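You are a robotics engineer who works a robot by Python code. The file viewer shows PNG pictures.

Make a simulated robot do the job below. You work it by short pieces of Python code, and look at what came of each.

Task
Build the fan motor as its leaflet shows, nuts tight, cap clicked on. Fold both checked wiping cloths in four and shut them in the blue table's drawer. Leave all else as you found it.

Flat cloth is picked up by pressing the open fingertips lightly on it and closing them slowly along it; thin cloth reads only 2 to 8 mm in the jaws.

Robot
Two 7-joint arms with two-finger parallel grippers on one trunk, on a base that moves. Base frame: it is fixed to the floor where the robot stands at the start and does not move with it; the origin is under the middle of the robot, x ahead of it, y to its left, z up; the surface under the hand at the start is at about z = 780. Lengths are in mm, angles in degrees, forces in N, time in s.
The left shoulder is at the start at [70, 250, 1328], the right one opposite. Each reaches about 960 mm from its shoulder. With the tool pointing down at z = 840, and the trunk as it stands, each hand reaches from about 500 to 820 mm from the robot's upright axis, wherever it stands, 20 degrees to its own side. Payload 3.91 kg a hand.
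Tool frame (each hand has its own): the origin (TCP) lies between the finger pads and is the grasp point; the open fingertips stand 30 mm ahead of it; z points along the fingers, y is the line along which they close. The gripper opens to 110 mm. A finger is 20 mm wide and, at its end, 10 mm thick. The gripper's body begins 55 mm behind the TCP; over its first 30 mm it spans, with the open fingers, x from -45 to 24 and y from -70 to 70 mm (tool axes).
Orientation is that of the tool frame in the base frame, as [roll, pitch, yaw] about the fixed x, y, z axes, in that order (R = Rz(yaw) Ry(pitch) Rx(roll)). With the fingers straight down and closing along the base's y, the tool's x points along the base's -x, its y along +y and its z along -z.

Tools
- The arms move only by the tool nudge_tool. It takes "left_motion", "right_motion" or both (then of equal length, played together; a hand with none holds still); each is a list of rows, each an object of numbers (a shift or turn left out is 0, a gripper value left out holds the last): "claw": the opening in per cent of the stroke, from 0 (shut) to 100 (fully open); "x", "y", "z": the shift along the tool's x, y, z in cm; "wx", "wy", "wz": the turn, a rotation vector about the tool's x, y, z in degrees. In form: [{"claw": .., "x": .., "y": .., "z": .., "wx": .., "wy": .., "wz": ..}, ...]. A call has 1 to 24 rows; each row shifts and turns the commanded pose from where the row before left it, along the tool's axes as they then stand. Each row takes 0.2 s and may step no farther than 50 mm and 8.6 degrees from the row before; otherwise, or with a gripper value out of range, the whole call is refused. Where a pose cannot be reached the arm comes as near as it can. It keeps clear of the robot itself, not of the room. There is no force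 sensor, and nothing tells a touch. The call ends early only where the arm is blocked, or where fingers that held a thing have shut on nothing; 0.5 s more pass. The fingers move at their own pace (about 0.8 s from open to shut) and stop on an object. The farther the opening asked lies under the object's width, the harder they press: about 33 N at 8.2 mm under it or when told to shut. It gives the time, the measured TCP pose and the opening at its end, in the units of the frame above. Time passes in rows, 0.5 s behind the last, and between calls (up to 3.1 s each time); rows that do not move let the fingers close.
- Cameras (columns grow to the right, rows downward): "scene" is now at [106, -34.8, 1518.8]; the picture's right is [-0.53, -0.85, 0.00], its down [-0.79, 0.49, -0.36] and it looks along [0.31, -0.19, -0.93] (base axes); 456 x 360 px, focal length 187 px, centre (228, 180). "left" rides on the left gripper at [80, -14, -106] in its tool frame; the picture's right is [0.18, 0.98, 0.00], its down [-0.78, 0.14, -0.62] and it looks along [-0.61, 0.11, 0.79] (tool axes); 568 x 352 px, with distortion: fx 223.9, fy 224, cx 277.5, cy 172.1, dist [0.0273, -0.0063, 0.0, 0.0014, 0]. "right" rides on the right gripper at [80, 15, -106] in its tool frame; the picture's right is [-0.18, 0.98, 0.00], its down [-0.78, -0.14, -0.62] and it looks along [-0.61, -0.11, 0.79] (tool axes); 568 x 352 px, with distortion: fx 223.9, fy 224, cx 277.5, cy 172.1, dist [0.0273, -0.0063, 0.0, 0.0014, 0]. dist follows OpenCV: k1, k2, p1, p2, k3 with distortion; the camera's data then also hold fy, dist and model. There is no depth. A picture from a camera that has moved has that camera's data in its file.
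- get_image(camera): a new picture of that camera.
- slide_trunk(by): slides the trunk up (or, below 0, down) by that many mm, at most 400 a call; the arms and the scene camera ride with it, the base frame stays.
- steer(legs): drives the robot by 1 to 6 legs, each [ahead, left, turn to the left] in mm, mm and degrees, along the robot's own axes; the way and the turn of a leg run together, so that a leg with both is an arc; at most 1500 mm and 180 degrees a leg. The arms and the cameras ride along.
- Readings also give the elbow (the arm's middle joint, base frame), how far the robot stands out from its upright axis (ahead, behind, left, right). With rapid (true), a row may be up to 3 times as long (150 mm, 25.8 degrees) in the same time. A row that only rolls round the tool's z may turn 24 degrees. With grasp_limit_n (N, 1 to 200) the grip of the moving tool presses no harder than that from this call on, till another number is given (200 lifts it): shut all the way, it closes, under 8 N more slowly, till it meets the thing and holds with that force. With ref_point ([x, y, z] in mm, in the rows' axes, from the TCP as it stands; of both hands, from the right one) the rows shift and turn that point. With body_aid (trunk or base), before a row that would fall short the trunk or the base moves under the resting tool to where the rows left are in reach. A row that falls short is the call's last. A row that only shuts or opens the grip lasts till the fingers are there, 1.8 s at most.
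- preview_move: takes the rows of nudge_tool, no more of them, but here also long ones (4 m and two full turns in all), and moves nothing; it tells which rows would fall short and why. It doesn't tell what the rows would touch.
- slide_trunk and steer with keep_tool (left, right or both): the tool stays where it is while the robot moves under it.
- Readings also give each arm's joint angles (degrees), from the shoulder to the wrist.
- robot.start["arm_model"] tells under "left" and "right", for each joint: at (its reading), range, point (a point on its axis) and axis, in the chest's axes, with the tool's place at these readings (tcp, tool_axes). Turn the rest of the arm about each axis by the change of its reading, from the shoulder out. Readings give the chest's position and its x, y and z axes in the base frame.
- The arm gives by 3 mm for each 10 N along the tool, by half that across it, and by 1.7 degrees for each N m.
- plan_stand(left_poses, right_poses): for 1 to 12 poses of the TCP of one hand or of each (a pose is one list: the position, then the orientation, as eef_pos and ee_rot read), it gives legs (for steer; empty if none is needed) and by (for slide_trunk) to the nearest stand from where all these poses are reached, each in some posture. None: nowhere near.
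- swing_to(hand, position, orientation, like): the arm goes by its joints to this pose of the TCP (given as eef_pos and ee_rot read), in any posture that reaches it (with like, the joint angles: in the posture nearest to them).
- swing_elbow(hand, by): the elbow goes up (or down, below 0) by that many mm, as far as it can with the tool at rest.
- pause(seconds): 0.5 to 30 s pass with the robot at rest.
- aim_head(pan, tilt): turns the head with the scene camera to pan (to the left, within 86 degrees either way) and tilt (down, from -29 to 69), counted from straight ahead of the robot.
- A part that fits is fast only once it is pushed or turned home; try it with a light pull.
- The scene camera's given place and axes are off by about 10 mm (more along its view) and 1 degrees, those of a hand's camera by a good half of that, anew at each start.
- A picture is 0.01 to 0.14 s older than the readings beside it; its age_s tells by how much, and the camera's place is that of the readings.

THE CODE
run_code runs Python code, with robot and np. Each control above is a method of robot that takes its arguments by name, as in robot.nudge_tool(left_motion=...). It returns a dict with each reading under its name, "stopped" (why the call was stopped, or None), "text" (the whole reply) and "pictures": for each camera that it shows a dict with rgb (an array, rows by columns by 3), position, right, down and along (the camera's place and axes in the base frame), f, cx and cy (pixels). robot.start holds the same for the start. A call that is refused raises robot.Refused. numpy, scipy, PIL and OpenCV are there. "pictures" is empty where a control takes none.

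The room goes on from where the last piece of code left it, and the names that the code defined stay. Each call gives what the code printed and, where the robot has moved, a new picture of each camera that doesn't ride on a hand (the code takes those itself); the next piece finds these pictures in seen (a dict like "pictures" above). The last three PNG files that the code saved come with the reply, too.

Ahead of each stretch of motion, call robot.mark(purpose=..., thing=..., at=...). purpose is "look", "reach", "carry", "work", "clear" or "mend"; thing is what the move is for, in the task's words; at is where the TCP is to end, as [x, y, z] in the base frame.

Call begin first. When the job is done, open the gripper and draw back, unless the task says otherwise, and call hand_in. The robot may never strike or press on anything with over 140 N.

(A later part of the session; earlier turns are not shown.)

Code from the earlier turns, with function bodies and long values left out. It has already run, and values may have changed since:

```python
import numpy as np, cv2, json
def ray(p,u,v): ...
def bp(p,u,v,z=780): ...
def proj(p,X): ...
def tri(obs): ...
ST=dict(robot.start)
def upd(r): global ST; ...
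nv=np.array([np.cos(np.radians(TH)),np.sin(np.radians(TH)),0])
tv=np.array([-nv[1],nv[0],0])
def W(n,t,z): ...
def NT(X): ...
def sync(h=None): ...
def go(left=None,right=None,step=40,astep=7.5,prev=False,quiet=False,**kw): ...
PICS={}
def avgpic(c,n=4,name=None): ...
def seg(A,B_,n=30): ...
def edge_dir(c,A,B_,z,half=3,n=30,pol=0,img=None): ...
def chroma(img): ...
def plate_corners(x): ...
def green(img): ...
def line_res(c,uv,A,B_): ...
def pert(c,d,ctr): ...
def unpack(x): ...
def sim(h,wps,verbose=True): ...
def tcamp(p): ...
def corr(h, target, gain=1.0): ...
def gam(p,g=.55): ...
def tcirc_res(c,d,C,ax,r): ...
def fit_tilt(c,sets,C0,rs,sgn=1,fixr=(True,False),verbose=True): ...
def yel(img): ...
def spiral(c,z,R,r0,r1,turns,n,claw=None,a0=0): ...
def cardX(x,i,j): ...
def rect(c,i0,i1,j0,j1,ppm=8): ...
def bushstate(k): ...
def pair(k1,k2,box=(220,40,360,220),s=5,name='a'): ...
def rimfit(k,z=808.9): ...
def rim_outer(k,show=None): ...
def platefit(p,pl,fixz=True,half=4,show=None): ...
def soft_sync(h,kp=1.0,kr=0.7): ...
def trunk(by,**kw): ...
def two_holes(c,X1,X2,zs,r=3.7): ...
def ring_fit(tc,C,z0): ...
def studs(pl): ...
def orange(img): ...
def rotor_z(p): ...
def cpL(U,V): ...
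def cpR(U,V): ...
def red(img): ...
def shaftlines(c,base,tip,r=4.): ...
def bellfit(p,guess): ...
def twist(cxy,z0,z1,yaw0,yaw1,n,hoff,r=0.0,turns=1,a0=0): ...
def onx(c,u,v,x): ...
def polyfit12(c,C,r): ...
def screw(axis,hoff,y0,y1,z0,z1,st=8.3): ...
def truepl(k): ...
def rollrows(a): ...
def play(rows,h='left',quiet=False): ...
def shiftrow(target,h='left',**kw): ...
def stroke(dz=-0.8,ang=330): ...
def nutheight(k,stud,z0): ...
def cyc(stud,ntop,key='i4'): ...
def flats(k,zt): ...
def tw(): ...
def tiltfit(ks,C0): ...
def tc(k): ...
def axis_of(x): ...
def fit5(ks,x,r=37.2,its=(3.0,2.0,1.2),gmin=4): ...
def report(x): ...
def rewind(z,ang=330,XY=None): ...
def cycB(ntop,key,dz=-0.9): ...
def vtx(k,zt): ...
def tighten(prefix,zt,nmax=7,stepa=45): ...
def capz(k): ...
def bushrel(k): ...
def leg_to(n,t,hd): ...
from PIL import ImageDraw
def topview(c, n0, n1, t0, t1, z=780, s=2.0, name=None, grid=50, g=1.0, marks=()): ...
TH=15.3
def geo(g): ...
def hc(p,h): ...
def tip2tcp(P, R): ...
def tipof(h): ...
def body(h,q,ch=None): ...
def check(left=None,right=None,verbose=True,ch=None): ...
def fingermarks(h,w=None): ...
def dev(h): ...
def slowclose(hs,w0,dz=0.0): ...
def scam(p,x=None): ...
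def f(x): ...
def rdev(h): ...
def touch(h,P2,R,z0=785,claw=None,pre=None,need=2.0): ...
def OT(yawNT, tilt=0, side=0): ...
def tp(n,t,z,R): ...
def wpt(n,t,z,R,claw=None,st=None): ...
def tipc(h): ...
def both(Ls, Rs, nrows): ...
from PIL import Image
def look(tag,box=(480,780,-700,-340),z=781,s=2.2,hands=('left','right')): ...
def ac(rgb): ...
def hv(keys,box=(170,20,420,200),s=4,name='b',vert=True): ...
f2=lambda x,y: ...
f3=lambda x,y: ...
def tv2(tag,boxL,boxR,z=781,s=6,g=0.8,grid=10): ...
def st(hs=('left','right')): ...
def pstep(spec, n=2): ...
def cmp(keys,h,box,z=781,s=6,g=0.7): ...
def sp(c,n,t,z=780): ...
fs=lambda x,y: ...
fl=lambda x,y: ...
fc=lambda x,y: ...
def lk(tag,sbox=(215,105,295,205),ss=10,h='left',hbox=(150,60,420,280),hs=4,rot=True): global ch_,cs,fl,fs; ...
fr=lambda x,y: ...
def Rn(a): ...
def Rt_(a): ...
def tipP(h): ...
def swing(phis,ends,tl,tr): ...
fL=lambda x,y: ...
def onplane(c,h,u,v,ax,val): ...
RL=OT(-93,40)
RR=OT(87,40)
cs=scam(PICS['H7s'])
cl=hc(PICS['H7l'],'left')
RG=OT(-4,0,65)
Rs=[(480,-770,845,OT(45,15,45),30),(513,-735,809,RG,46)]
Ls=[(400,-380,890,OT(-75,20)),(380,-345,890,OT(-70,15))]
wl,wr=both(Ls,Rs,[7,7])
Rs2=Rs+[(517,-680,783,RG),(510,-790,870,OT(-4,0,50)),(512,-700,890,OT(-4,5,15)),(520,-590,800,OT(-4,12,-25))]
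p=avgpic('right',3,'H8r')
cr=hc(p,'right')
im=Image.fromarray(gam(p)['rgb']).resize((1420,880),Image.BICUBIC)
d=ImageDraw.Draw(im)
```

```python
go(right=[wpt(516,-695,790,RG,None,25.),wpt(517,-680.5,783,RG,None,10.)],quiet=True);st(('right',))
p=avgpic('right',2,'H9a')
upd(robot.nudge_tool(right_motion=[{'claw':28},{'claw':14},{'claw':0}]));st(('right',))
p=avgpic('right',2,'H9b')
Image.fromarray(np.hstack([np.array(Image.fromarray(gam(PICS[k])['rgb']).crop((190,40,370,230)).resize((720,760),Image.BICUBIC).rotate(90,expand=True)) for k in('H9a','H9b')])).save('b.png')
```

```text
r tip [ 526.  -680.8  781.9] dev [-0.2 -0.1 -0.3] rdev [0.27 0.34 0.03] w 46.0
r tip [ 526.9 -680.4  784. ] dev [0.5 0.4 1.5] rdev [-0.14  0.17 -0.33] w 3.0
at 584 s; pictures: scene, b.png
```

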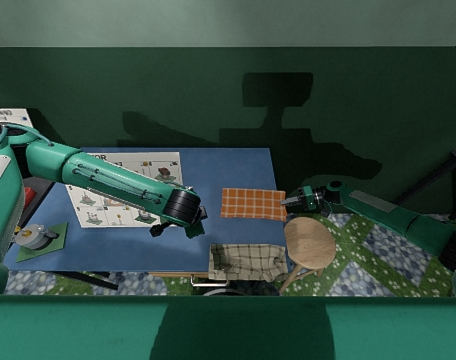

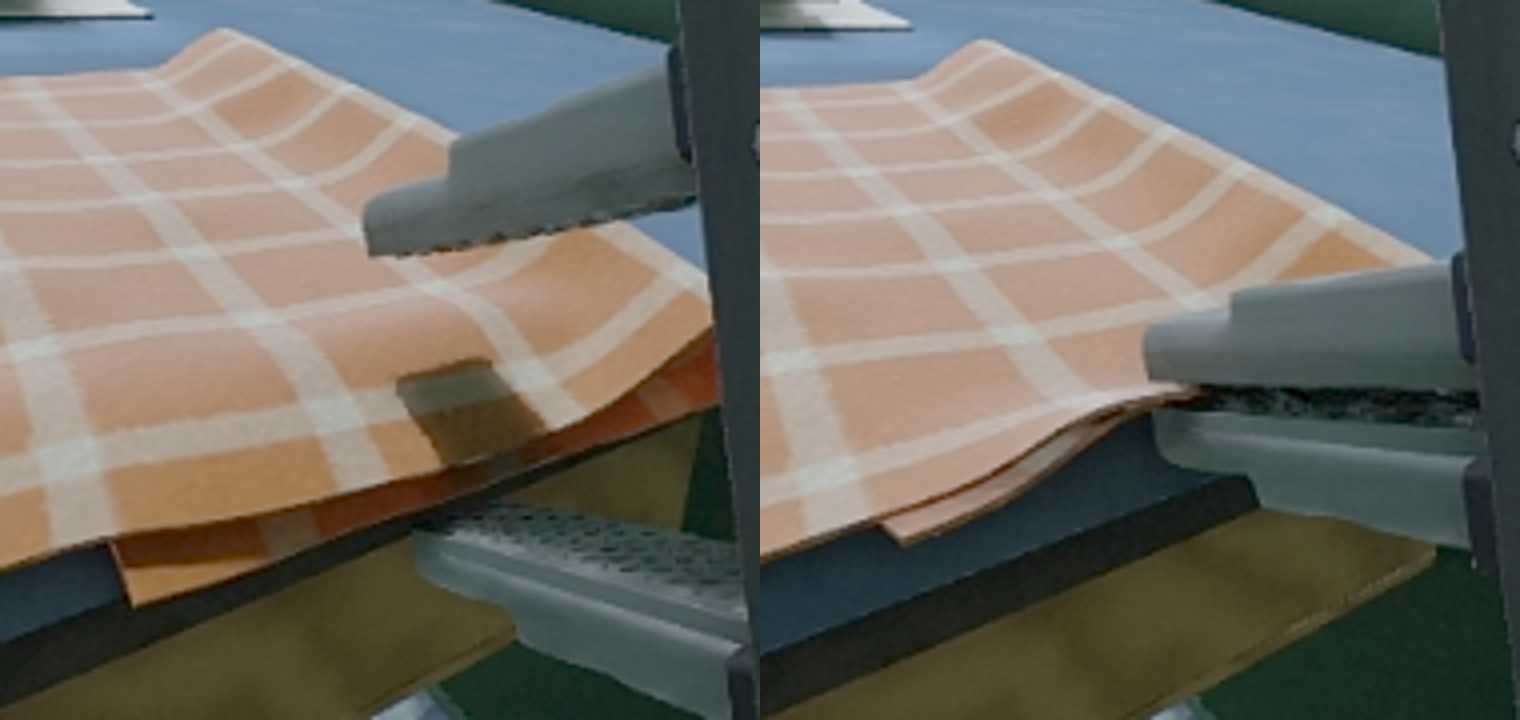

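```python
w=[wpt(518,-700,805,OT(-3,0,62),None,15.),wpt(522,-740,845,OT(-2,0,52),None,18.),wpt(526,-772,868,OT(-1,0,42),None,15.)]
robot.mark(purpose='work',thing='orange checked cloth: second fold',at=list(map(float,tp(522,-592,797,OT(-1,10,-25)))))
go(right=w);st(('right',))
look('I1',box=(400,700,-820,-480),hands=('right',))
```

```text
right pos [ 717.  -625.9  891.4] NT [ 526.4 -792.9  891.4] rpy [138.3, -0.5, -165.3] w 2.8 | meas-cmd [ 0.5 -0.3  0.7] [-0.2 -0.2  0.1] q [55.0, 64.6, -78.8, 88.0, 120.7, -57.9, 4.5] elb [472.0, -955.0, 1173.1]
r tip [ 526.4 -772.6  868.6] dev [ 0.5 -0.3  0.7] rdev [ 0.3  -0.03 -0.22] w 2.8
at 587 s; pictures: scene, a.png, b.png
```

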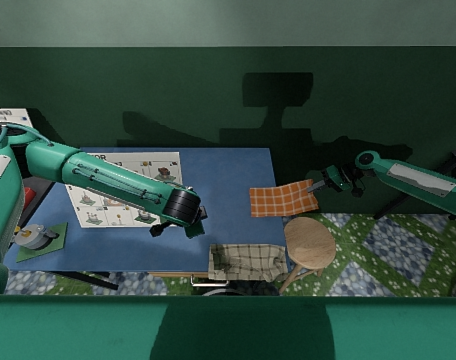

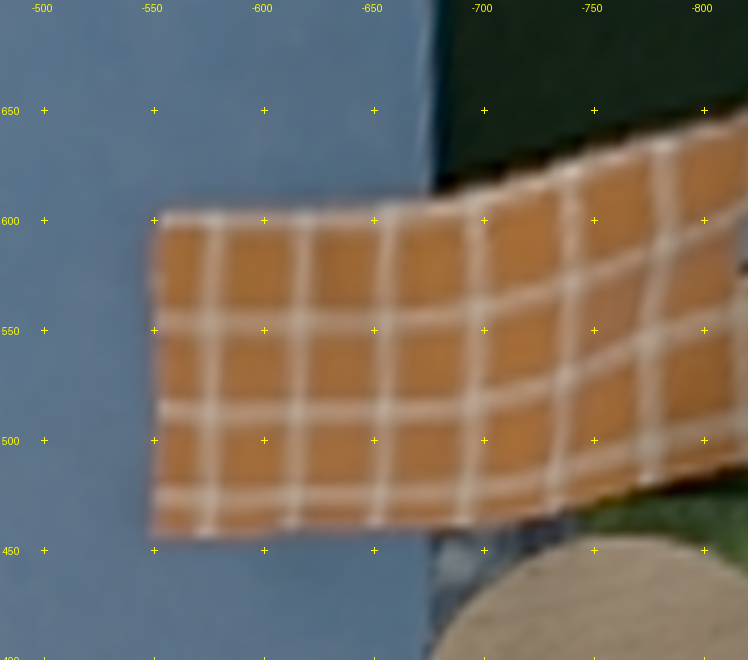

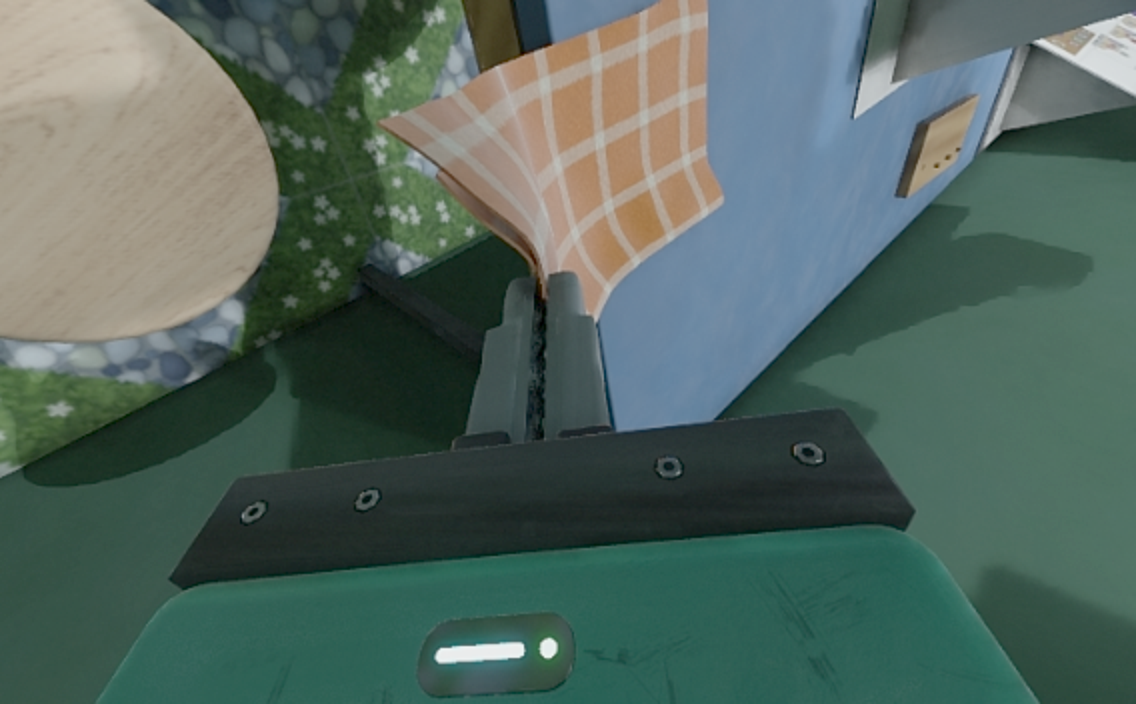

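```python
w=[wpt(529,-793,868,OT(0,0,40),None,12.),wpt(532,-760,882,OT(0,3,28),None,16.),wpt(534,-708,884,OT(0,6,10),None,18.),wpt(536,-660,866,OT(0,9,-8),None,18.),wpt(537,-625,832,OT(0,12,-22),None,16.)]
check(None,w)
go(right=w);st(('right',))
look('I2',box=(400,700,-800,-480),hands=('right',))
```

```text
{'left': {'q': [81, 31, -114, 130, 50, -77, 37], 'err': np.float64(0.0), 'card': 97, 'over_table': 169}, 'right': {'q': [69, 30, -101, 99, 51, -91, 74], 'err': np.float64(0.0), 'card': 210, 'over_table': 100}} arms 137
right pos [ 673.4 -451.5  859.4] NT [ 530.4 -613.2  859.4] rpy [-157.6, 11.2, -159.9] w 2.8 | meas-cmd [-0.4  0.5 -0.4] [ 0.1 -0.1  0.3] q [70.4, 30.3, -102.2, 99.8, 51.0, -90.1, 75.3] elb [595.9, -745.8, 1156.0]
r tip [ 527.7 -625.1  829.8] dev [-0.4  0.5 -0.4] rdev [-0.09 -0.17 -0.19] w 2.8
at 591 s; pictures: scene, a.png, b.png
```

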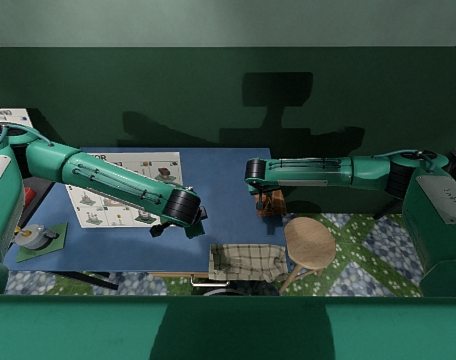

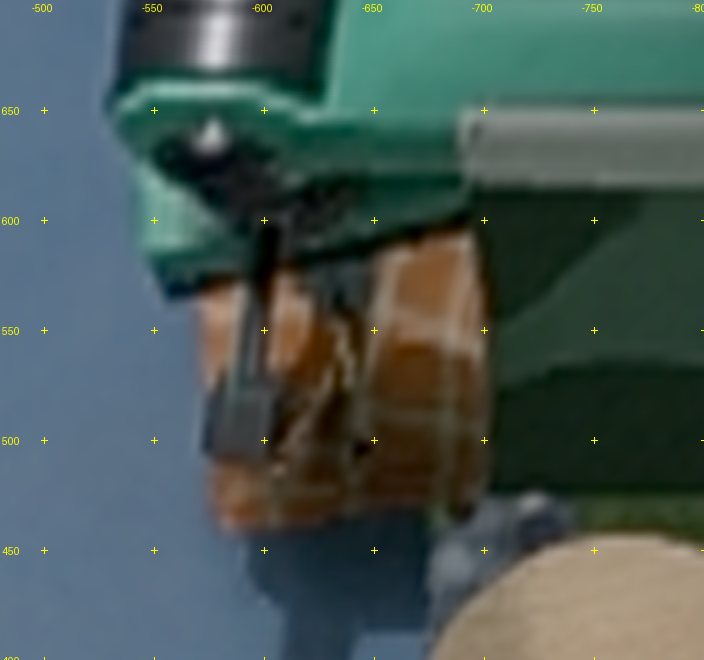

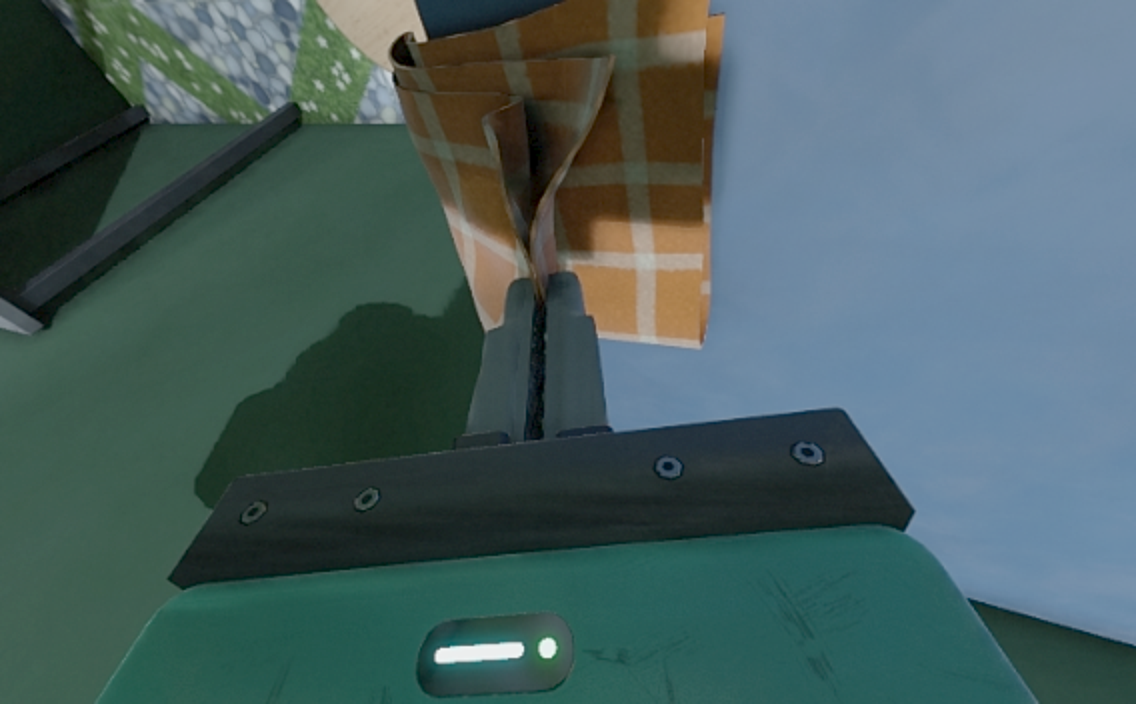

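```python
cr=hc(PICS['I2r'],'right')
for b in [(703,346),(707,10),(724,15),(711,215),(640,260),(636,175)]: print(b,NT(bp(cr,b[0]/2,b[1]/2,783)))
RE=OT(2,12,-36);w=[wpt(538,-600,800,RE,None,14.)];check(None,w)
```

```text
(703, 346) [ 610.4 -571.7  783. ]
(707, 10) [ 469. -583.  783.]
(724, 15) [ 470.4 -578.5  783. ]
(711, 215) [ 533.  -575.4  783. ]
(640, 260) [ 558.2 -602.5  783. ]
(636, 175) [ 517.7 -603.3  783. ]
{'left': {'q': [81, 31, -114, 130, 50, -77, 38], 'err': np.float64(0.0), 'card': 97, 'over_table': 169}, 'right': {'q': [68, 18, -108, 88, 49, -99, 75], 'err': np.float64(0.0), 'card': 134, 'over_table': 45}} arms 77
at 591 s; pictures: none, as the robot has not moved
```

```python
RE=OT(4,10,-38)
go(right=[wpt(540,-602,799,RE,None,12.)],quiet=True);st(('right',))
p=avgpic('right',2,'I3a')
robot.mark(purpose='clear',thing='orange checked cloth',at=list(map(float,tp(500,-560,870,RE))))
upd(robot.nudge_tool(right_motion=[{'claw':14}]))
go(right=[wpt(536,-584,812,RE,None,12.),wpt(525,-565,840,OT(2,10,-30),None,20.),wpt(470,-575,885,OT(0,15,-10),None,30.)])
look('I3',box=(400,700,-800,-480),hands=('right',))
Image.fromarray(gam(PICS['I3a'])['rgb']).resize((1136,704),Image.BICUBIC).save('c.png')
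```

```text
r tip [ 530.7 -603.2  797.6] dev [-0.2  0.4 -0.6] rdev [ 0.3  -0.05 -0.17] w 2.8
right pos [ 596.  -428.   914.2] NT [ 461.9 -570.1  914.2] rpy [-169.4, 14.5, -161.6] w 15.8 | meas-cmd [-0.1 -0.3  0.1] [-0.3  0.2  0.4] q [69.5, 34.3, -96.8, 117.2, 50.5, -90.8, 85.1] elb [589.1, -773.1, 1157.0]
at 596 s; pictures: scene, a.png, b.png, c.png
```

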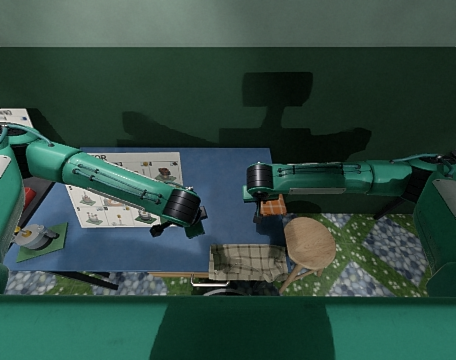

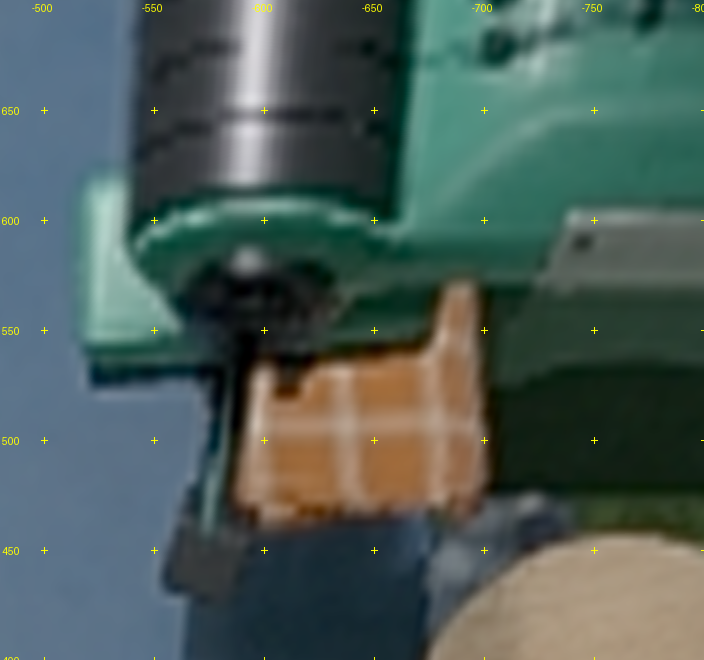

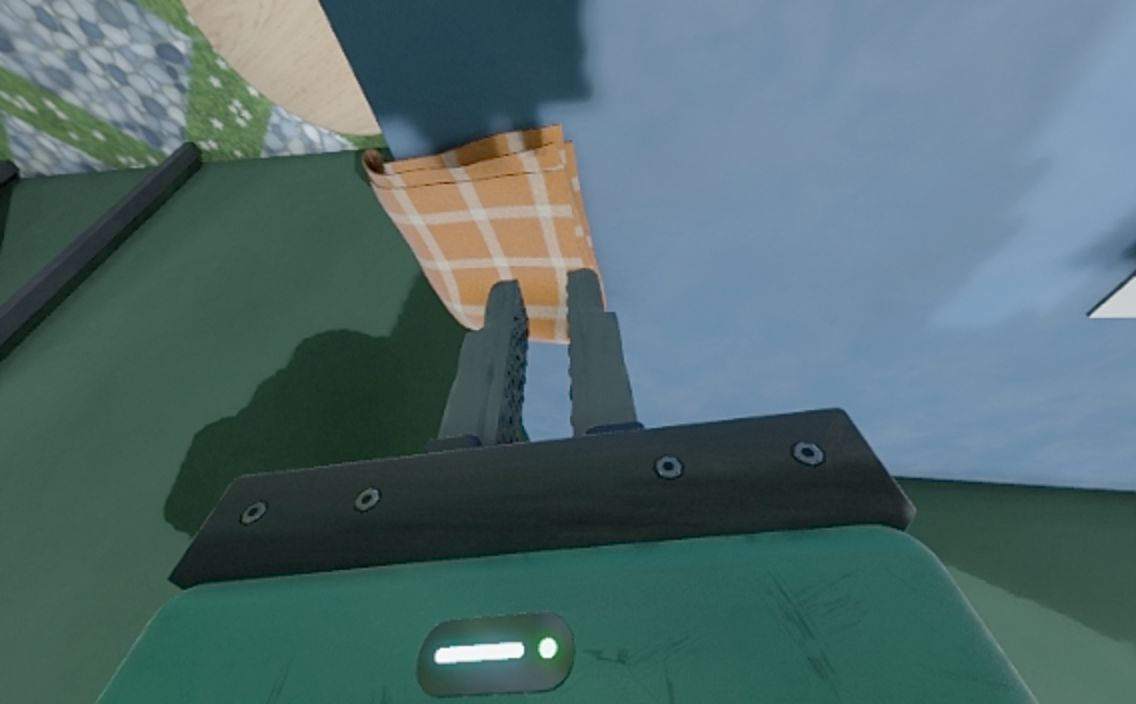

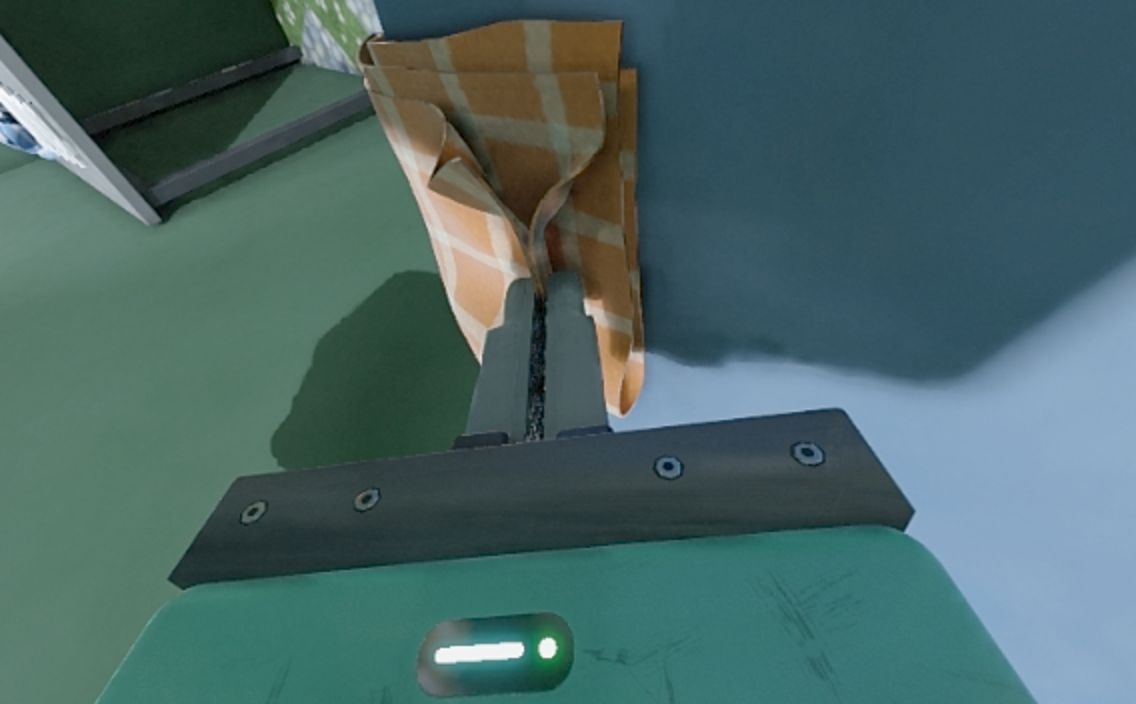

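```python
leg=leg_to(-190,-460,TH);print(leg)
robot.mark(purpose='reach',thing='beige checked cloth: overhanging corners',at=list(map(float,W(230,-520,800))))
r=upd(robot.steer(legs=[leg]));sync();print(r['stopped'],ST['robot x, y, heading'],NT(np.array([*ST['robot x, y, heading'][:2],0])),ST['chest position']);st()
RL=OT(-90,62);RR=OT(90,62)
Ls=[(200,-380,860,OT(-82,40),30),(190,-394,812,RL,44)];Rs=[(235,-630,865,OT(45,35),30),(190,-652,812,RR,44)]
wl,wr=both(Ls,Rs,[7,7]);check(wl,wr);go(left=wl,right=wr,astep=8.5,prev=True);
```

```text
[-160.1864545024426, -14.689956830044526, -0.29999999999999893]
None [-62.3, -491.3, 14.9] [-189.7 -457.4    0. ] [-62.1, -492.4, 1278.9]
l tip [ 214.4 -353.   890.1] dev [0. 0. 0.] rdev [0. 0. 0.] w 14.0 | r tip [ 295.8 -594.6  883.6] dev [0. 0. 0.] rdev [0. 0. 0.] w 15.8
{'left': {'q': [64, 7, -142, 119, -4, -113, 50], 'err': np.float64(0.0), 'card': 234, 'over_table': 7}, 'right': {'q': [64, 31, -146, 126, -25, -104, 45], 'err': np.float64(0.0), 'card': 305, 'over_table': 7}} arms 104
14 rows: every row is in reach
at 597 s; pictures: scene
```

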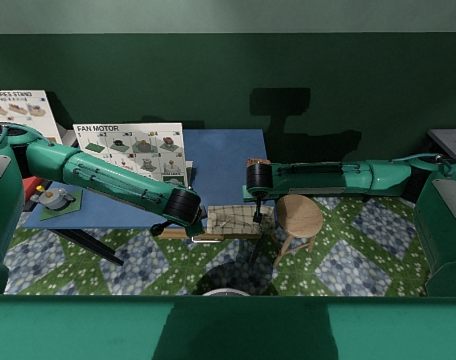

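```python
RL=OT(-90,52);RR=OT(90,52)
Ls=[(205,-380,865,OT(-82,35),30),(200,-394,818,RL,50)];Rs=[(240,-630,868,OT(45,30),30),(200,-652,818,RR,50)]
wl,wr=both(Ls,Rs,[6,7]);check(wl,wr);go(left=wl,right=wr,astep=8.5)
tv2('I4',(190,330,-470,-330),(190,330,-710,-570),z=780,s=5,grid=20)
hv(['I4l','I4r'],box=(130,10,440,220),s=3)
```

```text
{'left': {'q': [69, 11, -137, 123, 4, -103, 47], 'err': np.float64(0.0), 'card': 234, 'over_table': 33}, 'right': {'q': [68, 36, -141, 130, -16, -93, 40], 'err': np.float64(0.0), 'card': 307, 'over_table': 33}} arms 105
left pos [ 275.9 -333.1  836.1] NT [ 178.2 -394.1  836.1] rpy [128.2, -0.2, 105.4] w 50.0 | meas-cmd [ 2.3  0.5 -0.7] [0.1 0.2 0.1] q [66.4, 13.3, -134.9, 123.6, 1.4, -104.2, 43.8] elb [263.0, -64.0, 1109.1]
right pos [ 343.2 -581.7  836. ] NT [ 177.5 -651.6  836. ] rpy [-128.0, 0.1, -74.6] w 49.8 | meas-cmd [ 1.5  0.8 -0.8] [0.1 0.  0.1] q [56.4, 44.2, -127.4, 130.5, -21.4, -90.4, 27.5] elb [374.9, -910.0, 1104.0]
at 600 s; pictures: scene, a.png, b.png
```

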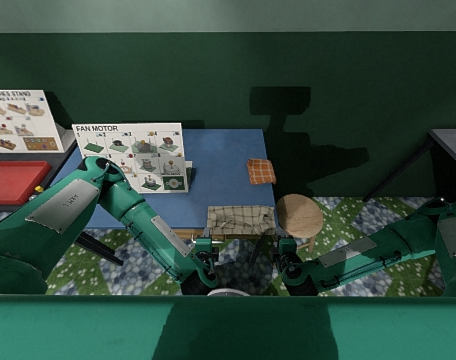

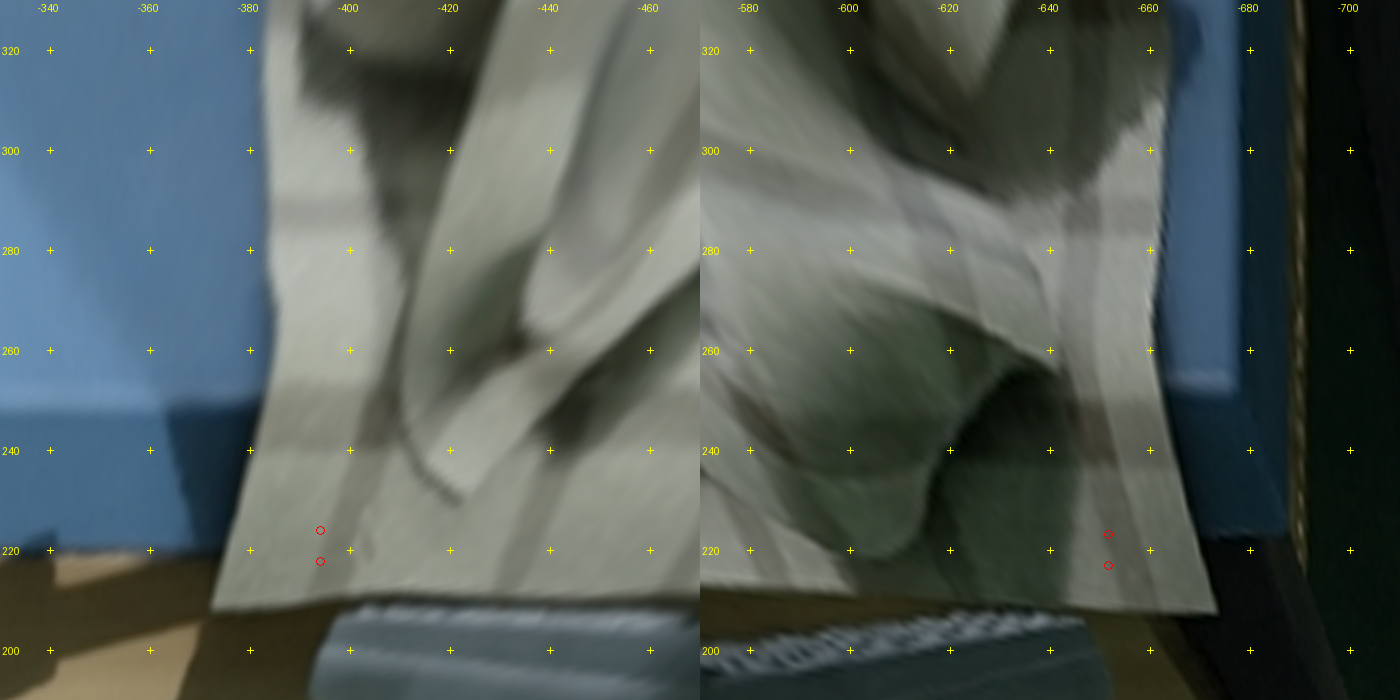

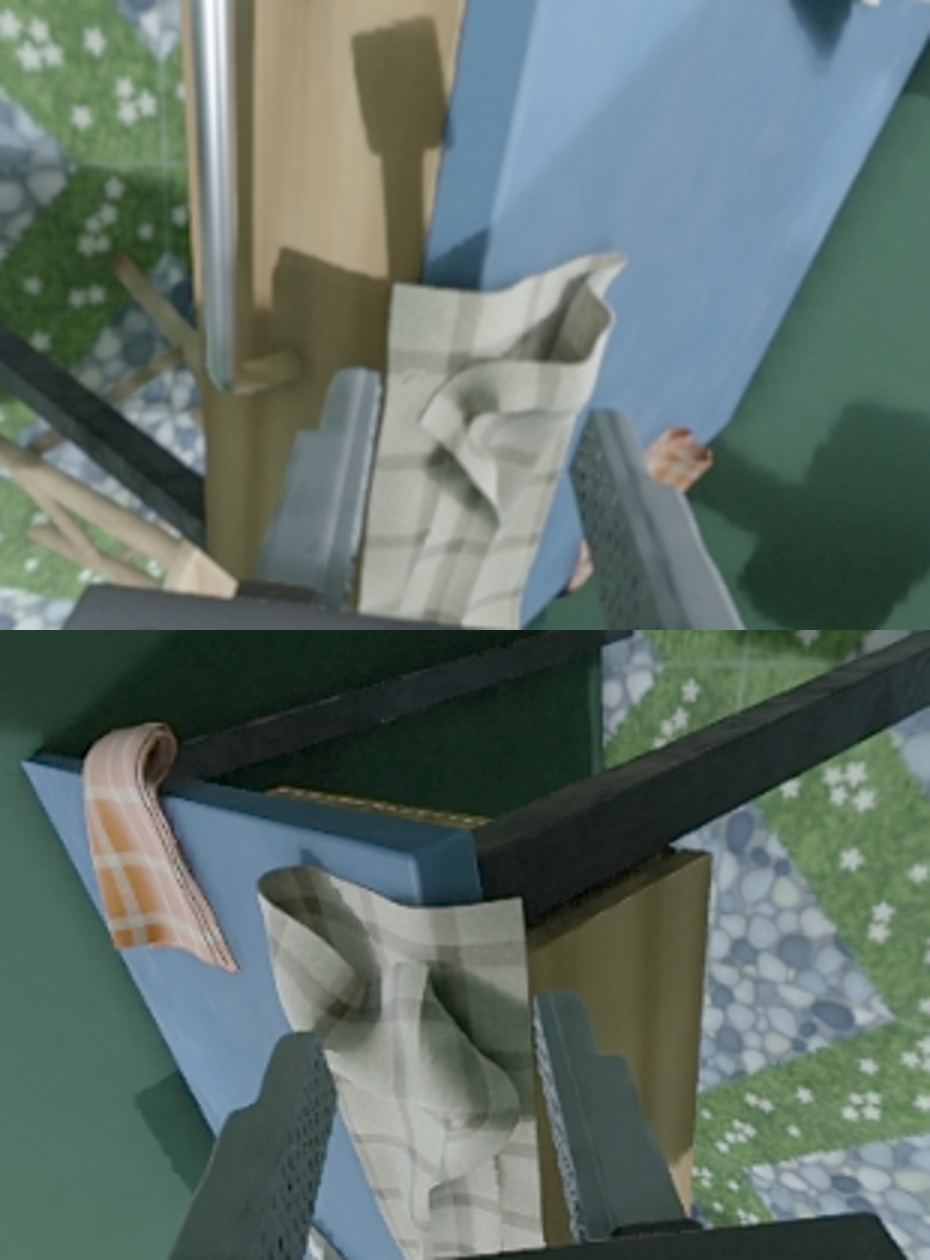

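```python
cl=hc(PICS['I4l'],'left');cr=hc(PICS['I4r'],'right');p=avgpic('scene',8,'I4s');cs=scam(p)
f1=lambda x,y:(130+x/3-.33,10+y/3-.33);f2=lambda x,y:(130+x/3-.33,10+(y-630)/3-.33)
def ont(c,u,v,ax,val):
    o=NT(c['position']) ;o=np.array([c['position']@nv,c['position']@tv,c['position'][2]]);d=ray(c,u,v);d=np.array([d@nv,d@tv,d[2]]);return (o+d*(val-o[ax])/d[ax]).round(1)
print('cams',NT(cl['position']),NT(cr['position']))
print('L corner',[ont(cl,*f1(392,283),1,t_) for t_ in(-384,-386,-388)])
print('R corner',[ont(cr,*f2(522,897),1,t_) for t_ in(-659,-661,-663)])
print('table corner',ont(cr,*f2(412,852),2,779.5),'lower',ont(cr,*f2(472,830),1,-677))
topview(cs,150,650,-760,-250,780,2,'a',g=0.7);
```

```text
cams [  77.3 -307.8  885.5] [  83.6 -736.1  887.5]
L corner [array([ 232.2, -384. ,  760.1]), array([ 236.2, -386. ,  756.8]), array([ 240.3, -388. ,  753.5])]
R corner [array([ 235.9, -659. ,  754.7]), array([ 231.9, -661. ,  758.2]), array([ 228. , -663. ,  761.6])]
table corner [ 253.  -678.2  779.5] lower [ 253.9 -677.   756.2]
at 600 s; pictures: a.png
```

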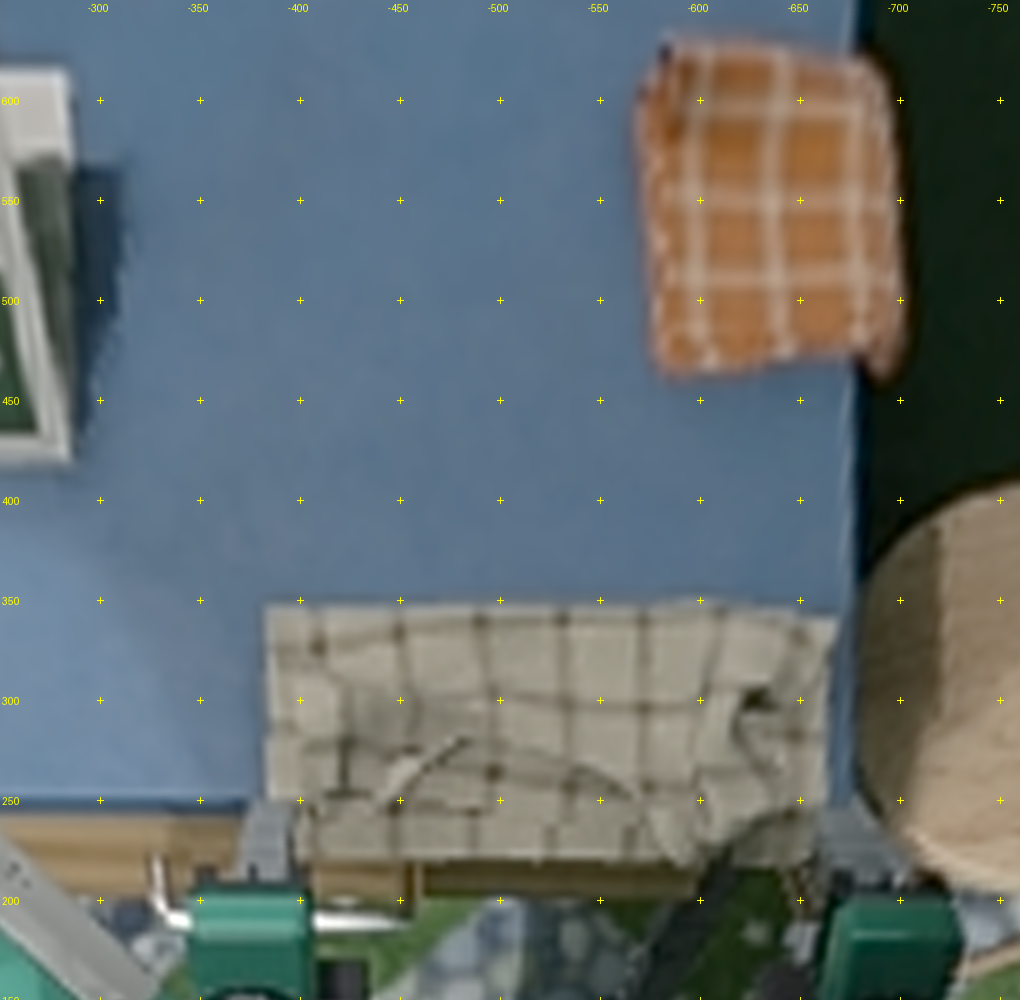

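```python
def Qp(n,t,z,w,R,claw=True):
    up=R[:,1] if R[2,1]>0 else -R[:,1]
    return (*NT(W(n,t,z)+up*w/2),R,w if claw else None)
tL,tR=-394.5,-652
Ls=[Qp(203,tL,762,66,RL),Qp(222,tL,741,66,RL),Qp(244,tL,739,66,RL),Qp(244,tL,778,66,RL)]
Rs=[Qp(205,tR,762,66,RR),Qp(224,tR,741,66,RR),Qp(247,tR,739,66,RR),Qp(247,tR,778,66,RR)]
wl,wr=both(Ls,Rs,[2,2,2,4]);check(wl,wr)
go(left=wl,right=wr,quiet=True);st()
avgpic('left',3,'I5l');avgpic('right',3,'I5r');hv(['I5l','I5r'],box=(150,50,420,220),s=4)
```

```text
{'left': {'q': [70, 15, -134, 117, 3, -94, 42], 'err': np.float64(0.0), 'card': 180, 'over_table': -20}, 'right': {'q': [61, 43, -124, 123, -15, -81, 27], 'err': np.float64(0.0), 'card': 380, 'over_table': -20}} arms 147
l tip [ 266.  -394.5  803. ] dev [ 1.7  0.3 -0.9] rdev [0.2 0.2 0.1] w 66.0 | r tip [ 268.9 -651.   803.3] dev [ 1.3  1.3 -0.6] rdev [-0.1 -0.2  0.1] w 65.8
at 603 s; pictures: scene, b.png
```

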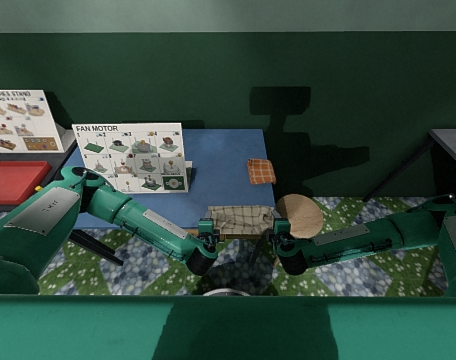

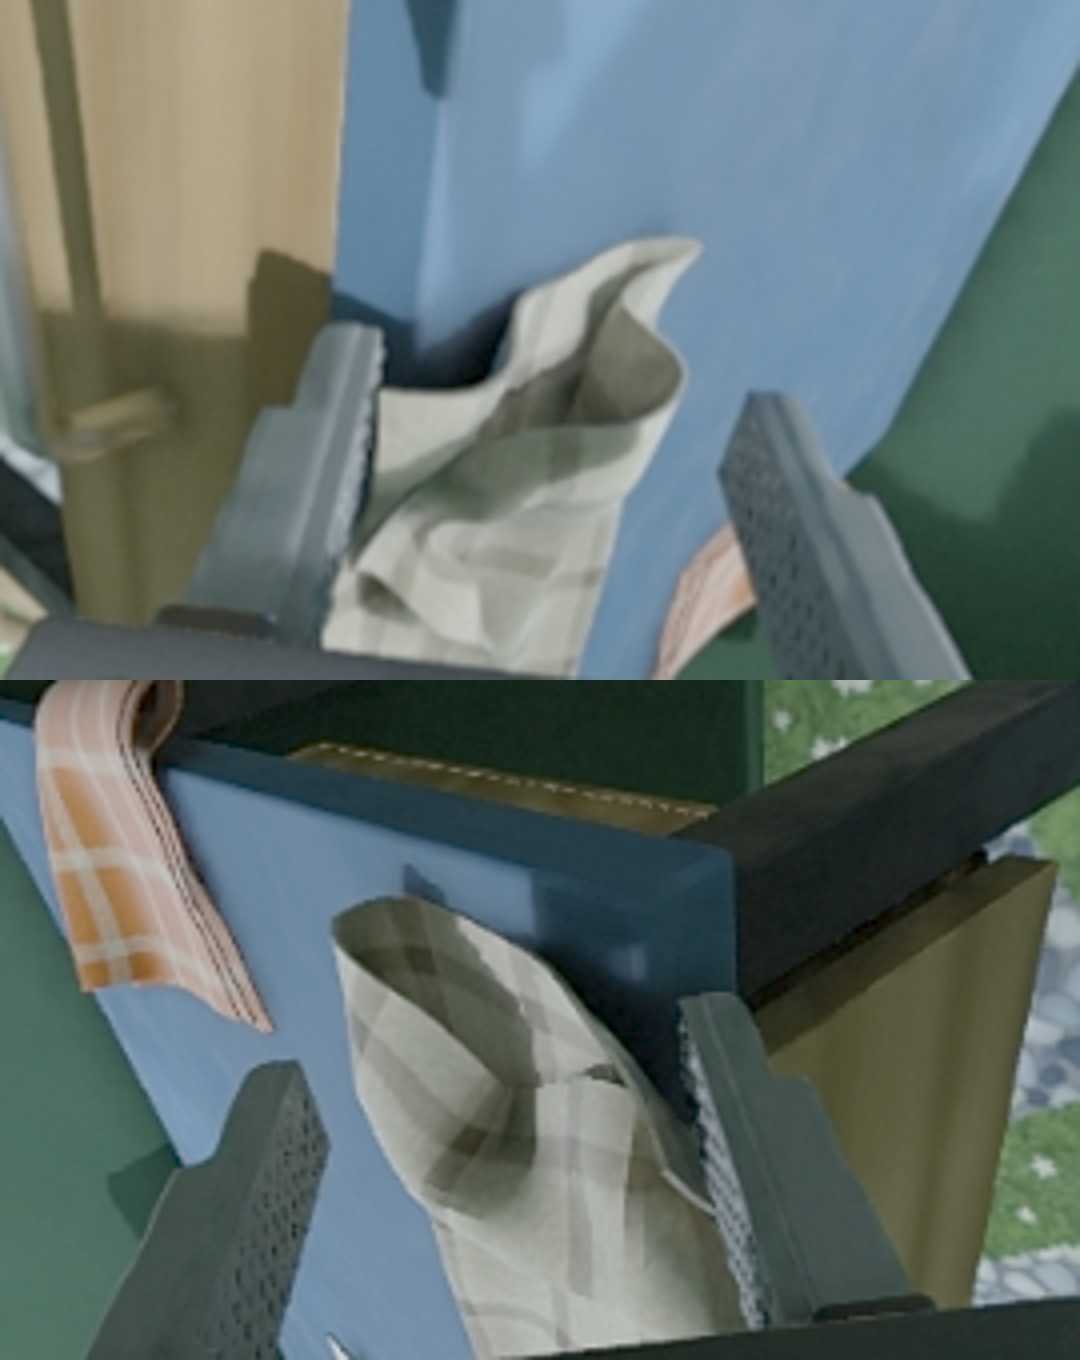

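```python
Ls=[Qp(236,tL,783,60,RL),Qp(229,tL,786,42,RL)]
Rs=[Qp(243,tR,781,60,RR),Qp(238,tR,784,42,RR)]
wl,wr=both(Ls,Rs,[1,2]);go(left=wl,right=wr,quiet=True);st()
avgpic('left',3,'I6l');avgpic('right',3,'I6r');hv(['I6l','I6r'],box=(200,80,370,200),s=6)
```

```text
l tip [ 244.  -394.6  801.3] dev [ 2.2  0.3 -1. ] rdev [0.3 0.2 0.1] w 42.0 | r tip [ 253.2 -651.4  799.5] dev [ 2.1  1.1 -0.9] rdev [-0.2  -0.02 -0.14] w 41.8
at 604 s; pictures: scene, b.png
```

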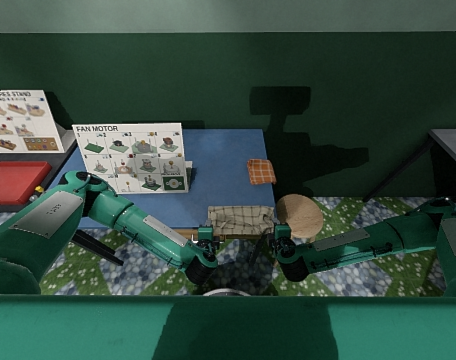

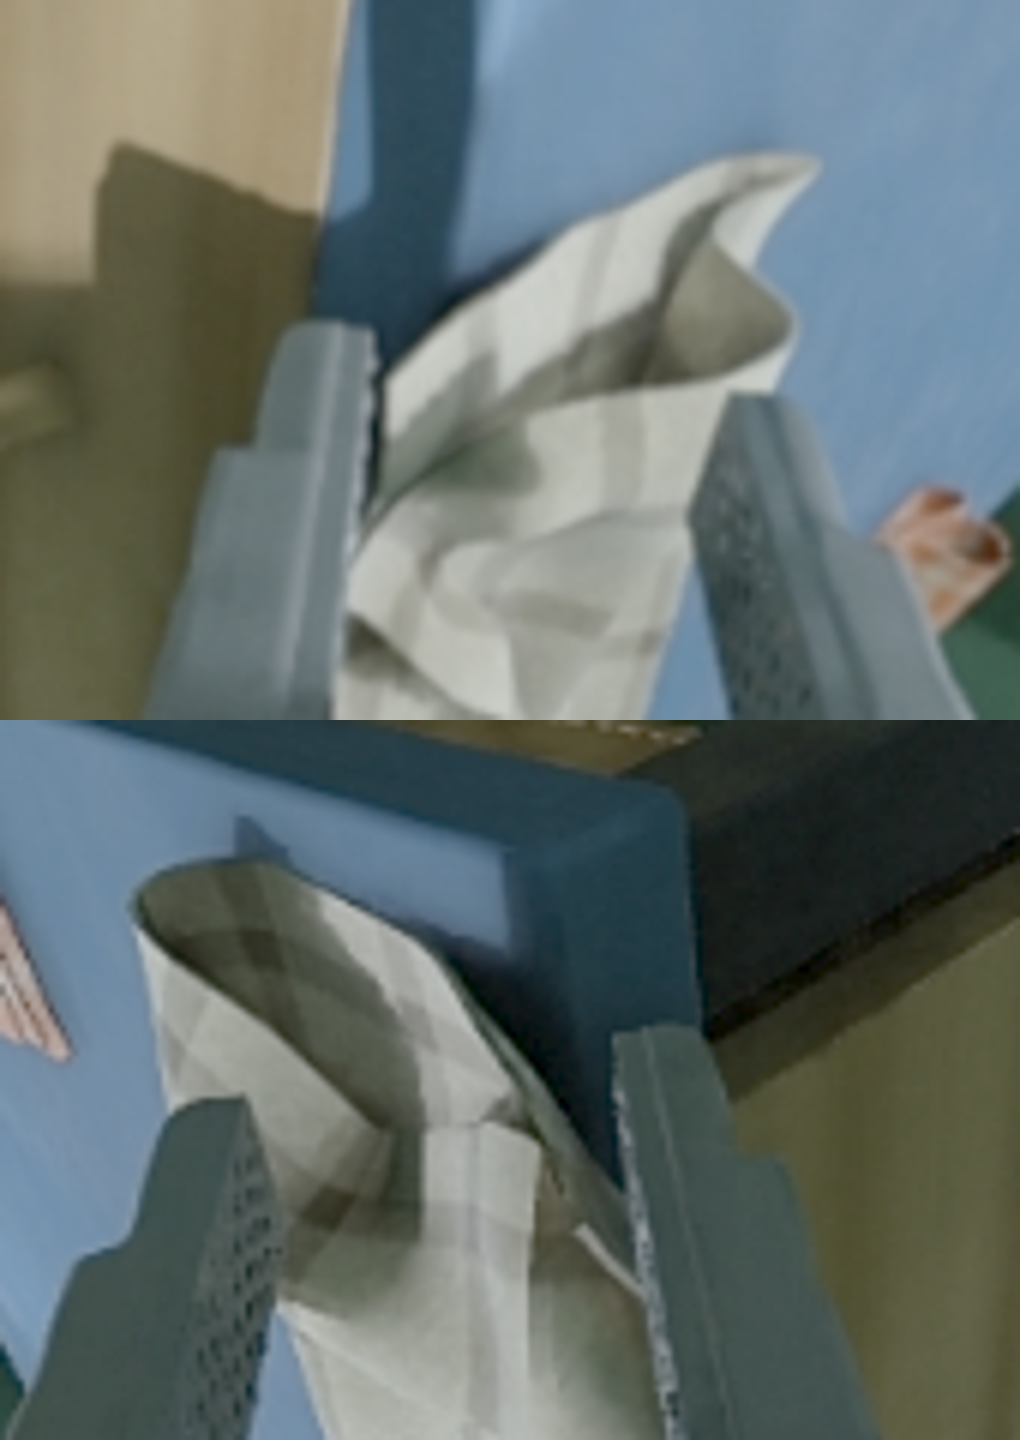

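```python
cl=hc(PICS['I6l'],'left');cr=hc(PICS['I6r'],'right')
f1=lambda x,y:(200+x/6-.42,80+y/6-.42);f2=lambda x,y:(200+x/6-.42,80+(y-720)/6-.42)
print('L tip on pad',onplane(cl,'left',*f1(388,380),1,-20.5),onplane(cl,'left',*f1(388,380),0,9))
for b in[(628,1205),(540,1140),(450,970),(580,1225)]: print('R',b,onplane(cr,'right',*f2(*b),1,20),onplane(cr,'right',*f2(*b),0,9),onplane(cr,'right',*f2(*b),0,3))
Image.fromarray((255*(PICS['I6r']['rgb']/255.)**0.55).astype(np.uint8)).crop((255,100,335,200)).resize((960,1200),Image.BICUBIC).save('b.png')
topview(scam(avgpic('scene',8,'I6s')),180,380,-720,-340,785,3,'a',g=0.7);
```

```text
L tip on pad [ 30.7 -20.5 -14.4] [  9.  -19.3  22.8]
R (628, 1205) [ 3.1 20.   7. ] [ 9.  19.8 -1.2] [ 3.  20.   7.2]
R (540, 1140) [ 117.9   20.  -158.9] [ 9.  11.9 12.5] [ 3.  11.5 21.9]
R (450, 970) [  96.3   20.  -132. ] [ 9.   2.  56.3] [ 3.   0.7 69.2]
R (580, 1225) [ 161.3   20.  -211.2] [ 9.  15.1 -3.3] [ 3.  14.9  4.9]
at 604 s; pictures: b.png, a.png
```

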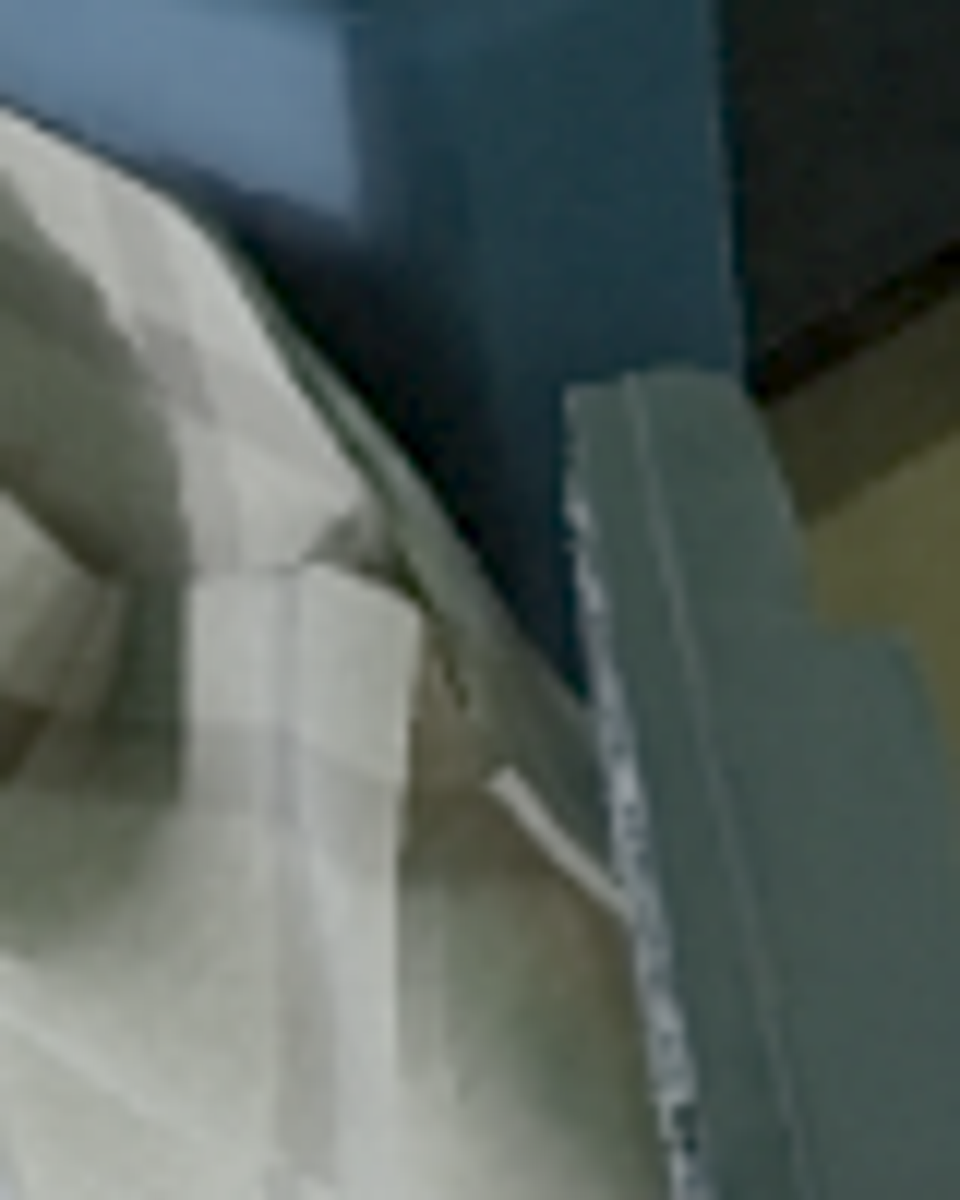

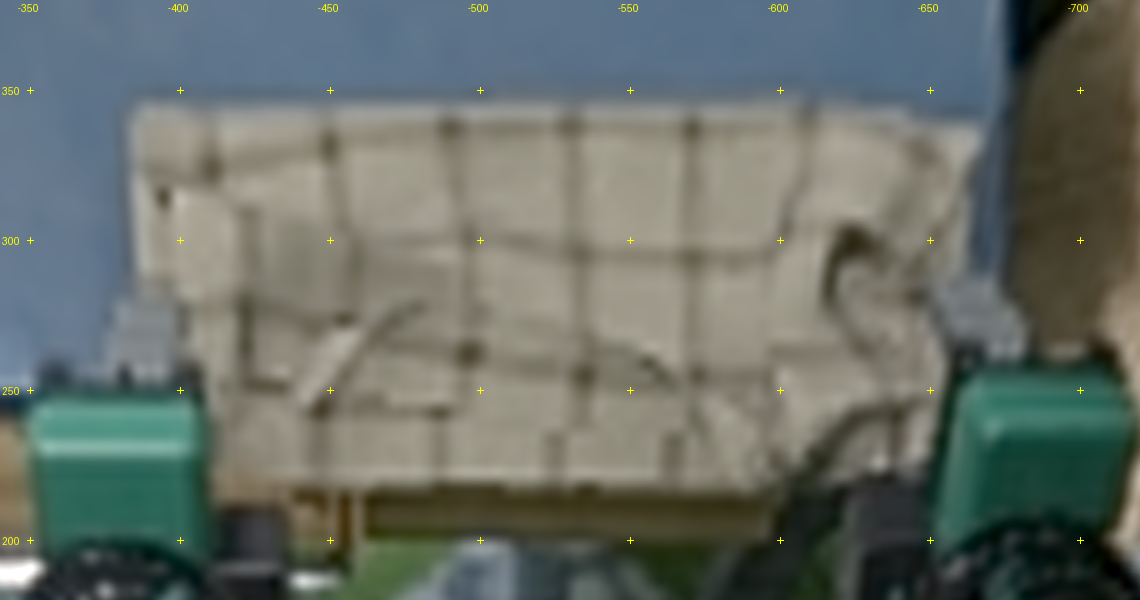

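```python
Ls=[Qp(239.5,tL,778.5,42,RL)];Rs=[Qp(234,tR,787,42,RR)]
wl,wr=both(Ls,Rs,[2]);go(left=wl,right=wr,quiet=True)
avgpic('left',2,'I7l')
Ls=[Qp(238,tL,783,26,RL),Qp(236,tL,787,12,RL),Qp(236,tL,788,0,RL)];Rs=[Qp(234,tR,787,26,RR),Qp(234,tR,788,12,RR),Qp(234,tR,789,0,RR)]
wl,wr=both(Ls,Rs,[1,1,1]);go(left=wl,right=wr,quiet=True);st()
avgpic('left',3,'I8l');avgpic('right',3,'I8r');hv(['I7l','I8l','I8r'],box=(220,90,350,200),s=4,vert=False)
```

```text
l tip [ 236.7 -395.   787.7] dev [ 0.8 -0.3 -0.2] rdev [ 0.1   0.02 -0.14] w 2.0 | r tip [ 235.4 -651.   787.8] dev [ 1.2  1.3 -1. ] rdev [-0.4  -0.08 -0.06] w 1.8
at 607 s; pictures: scene, b.png
```

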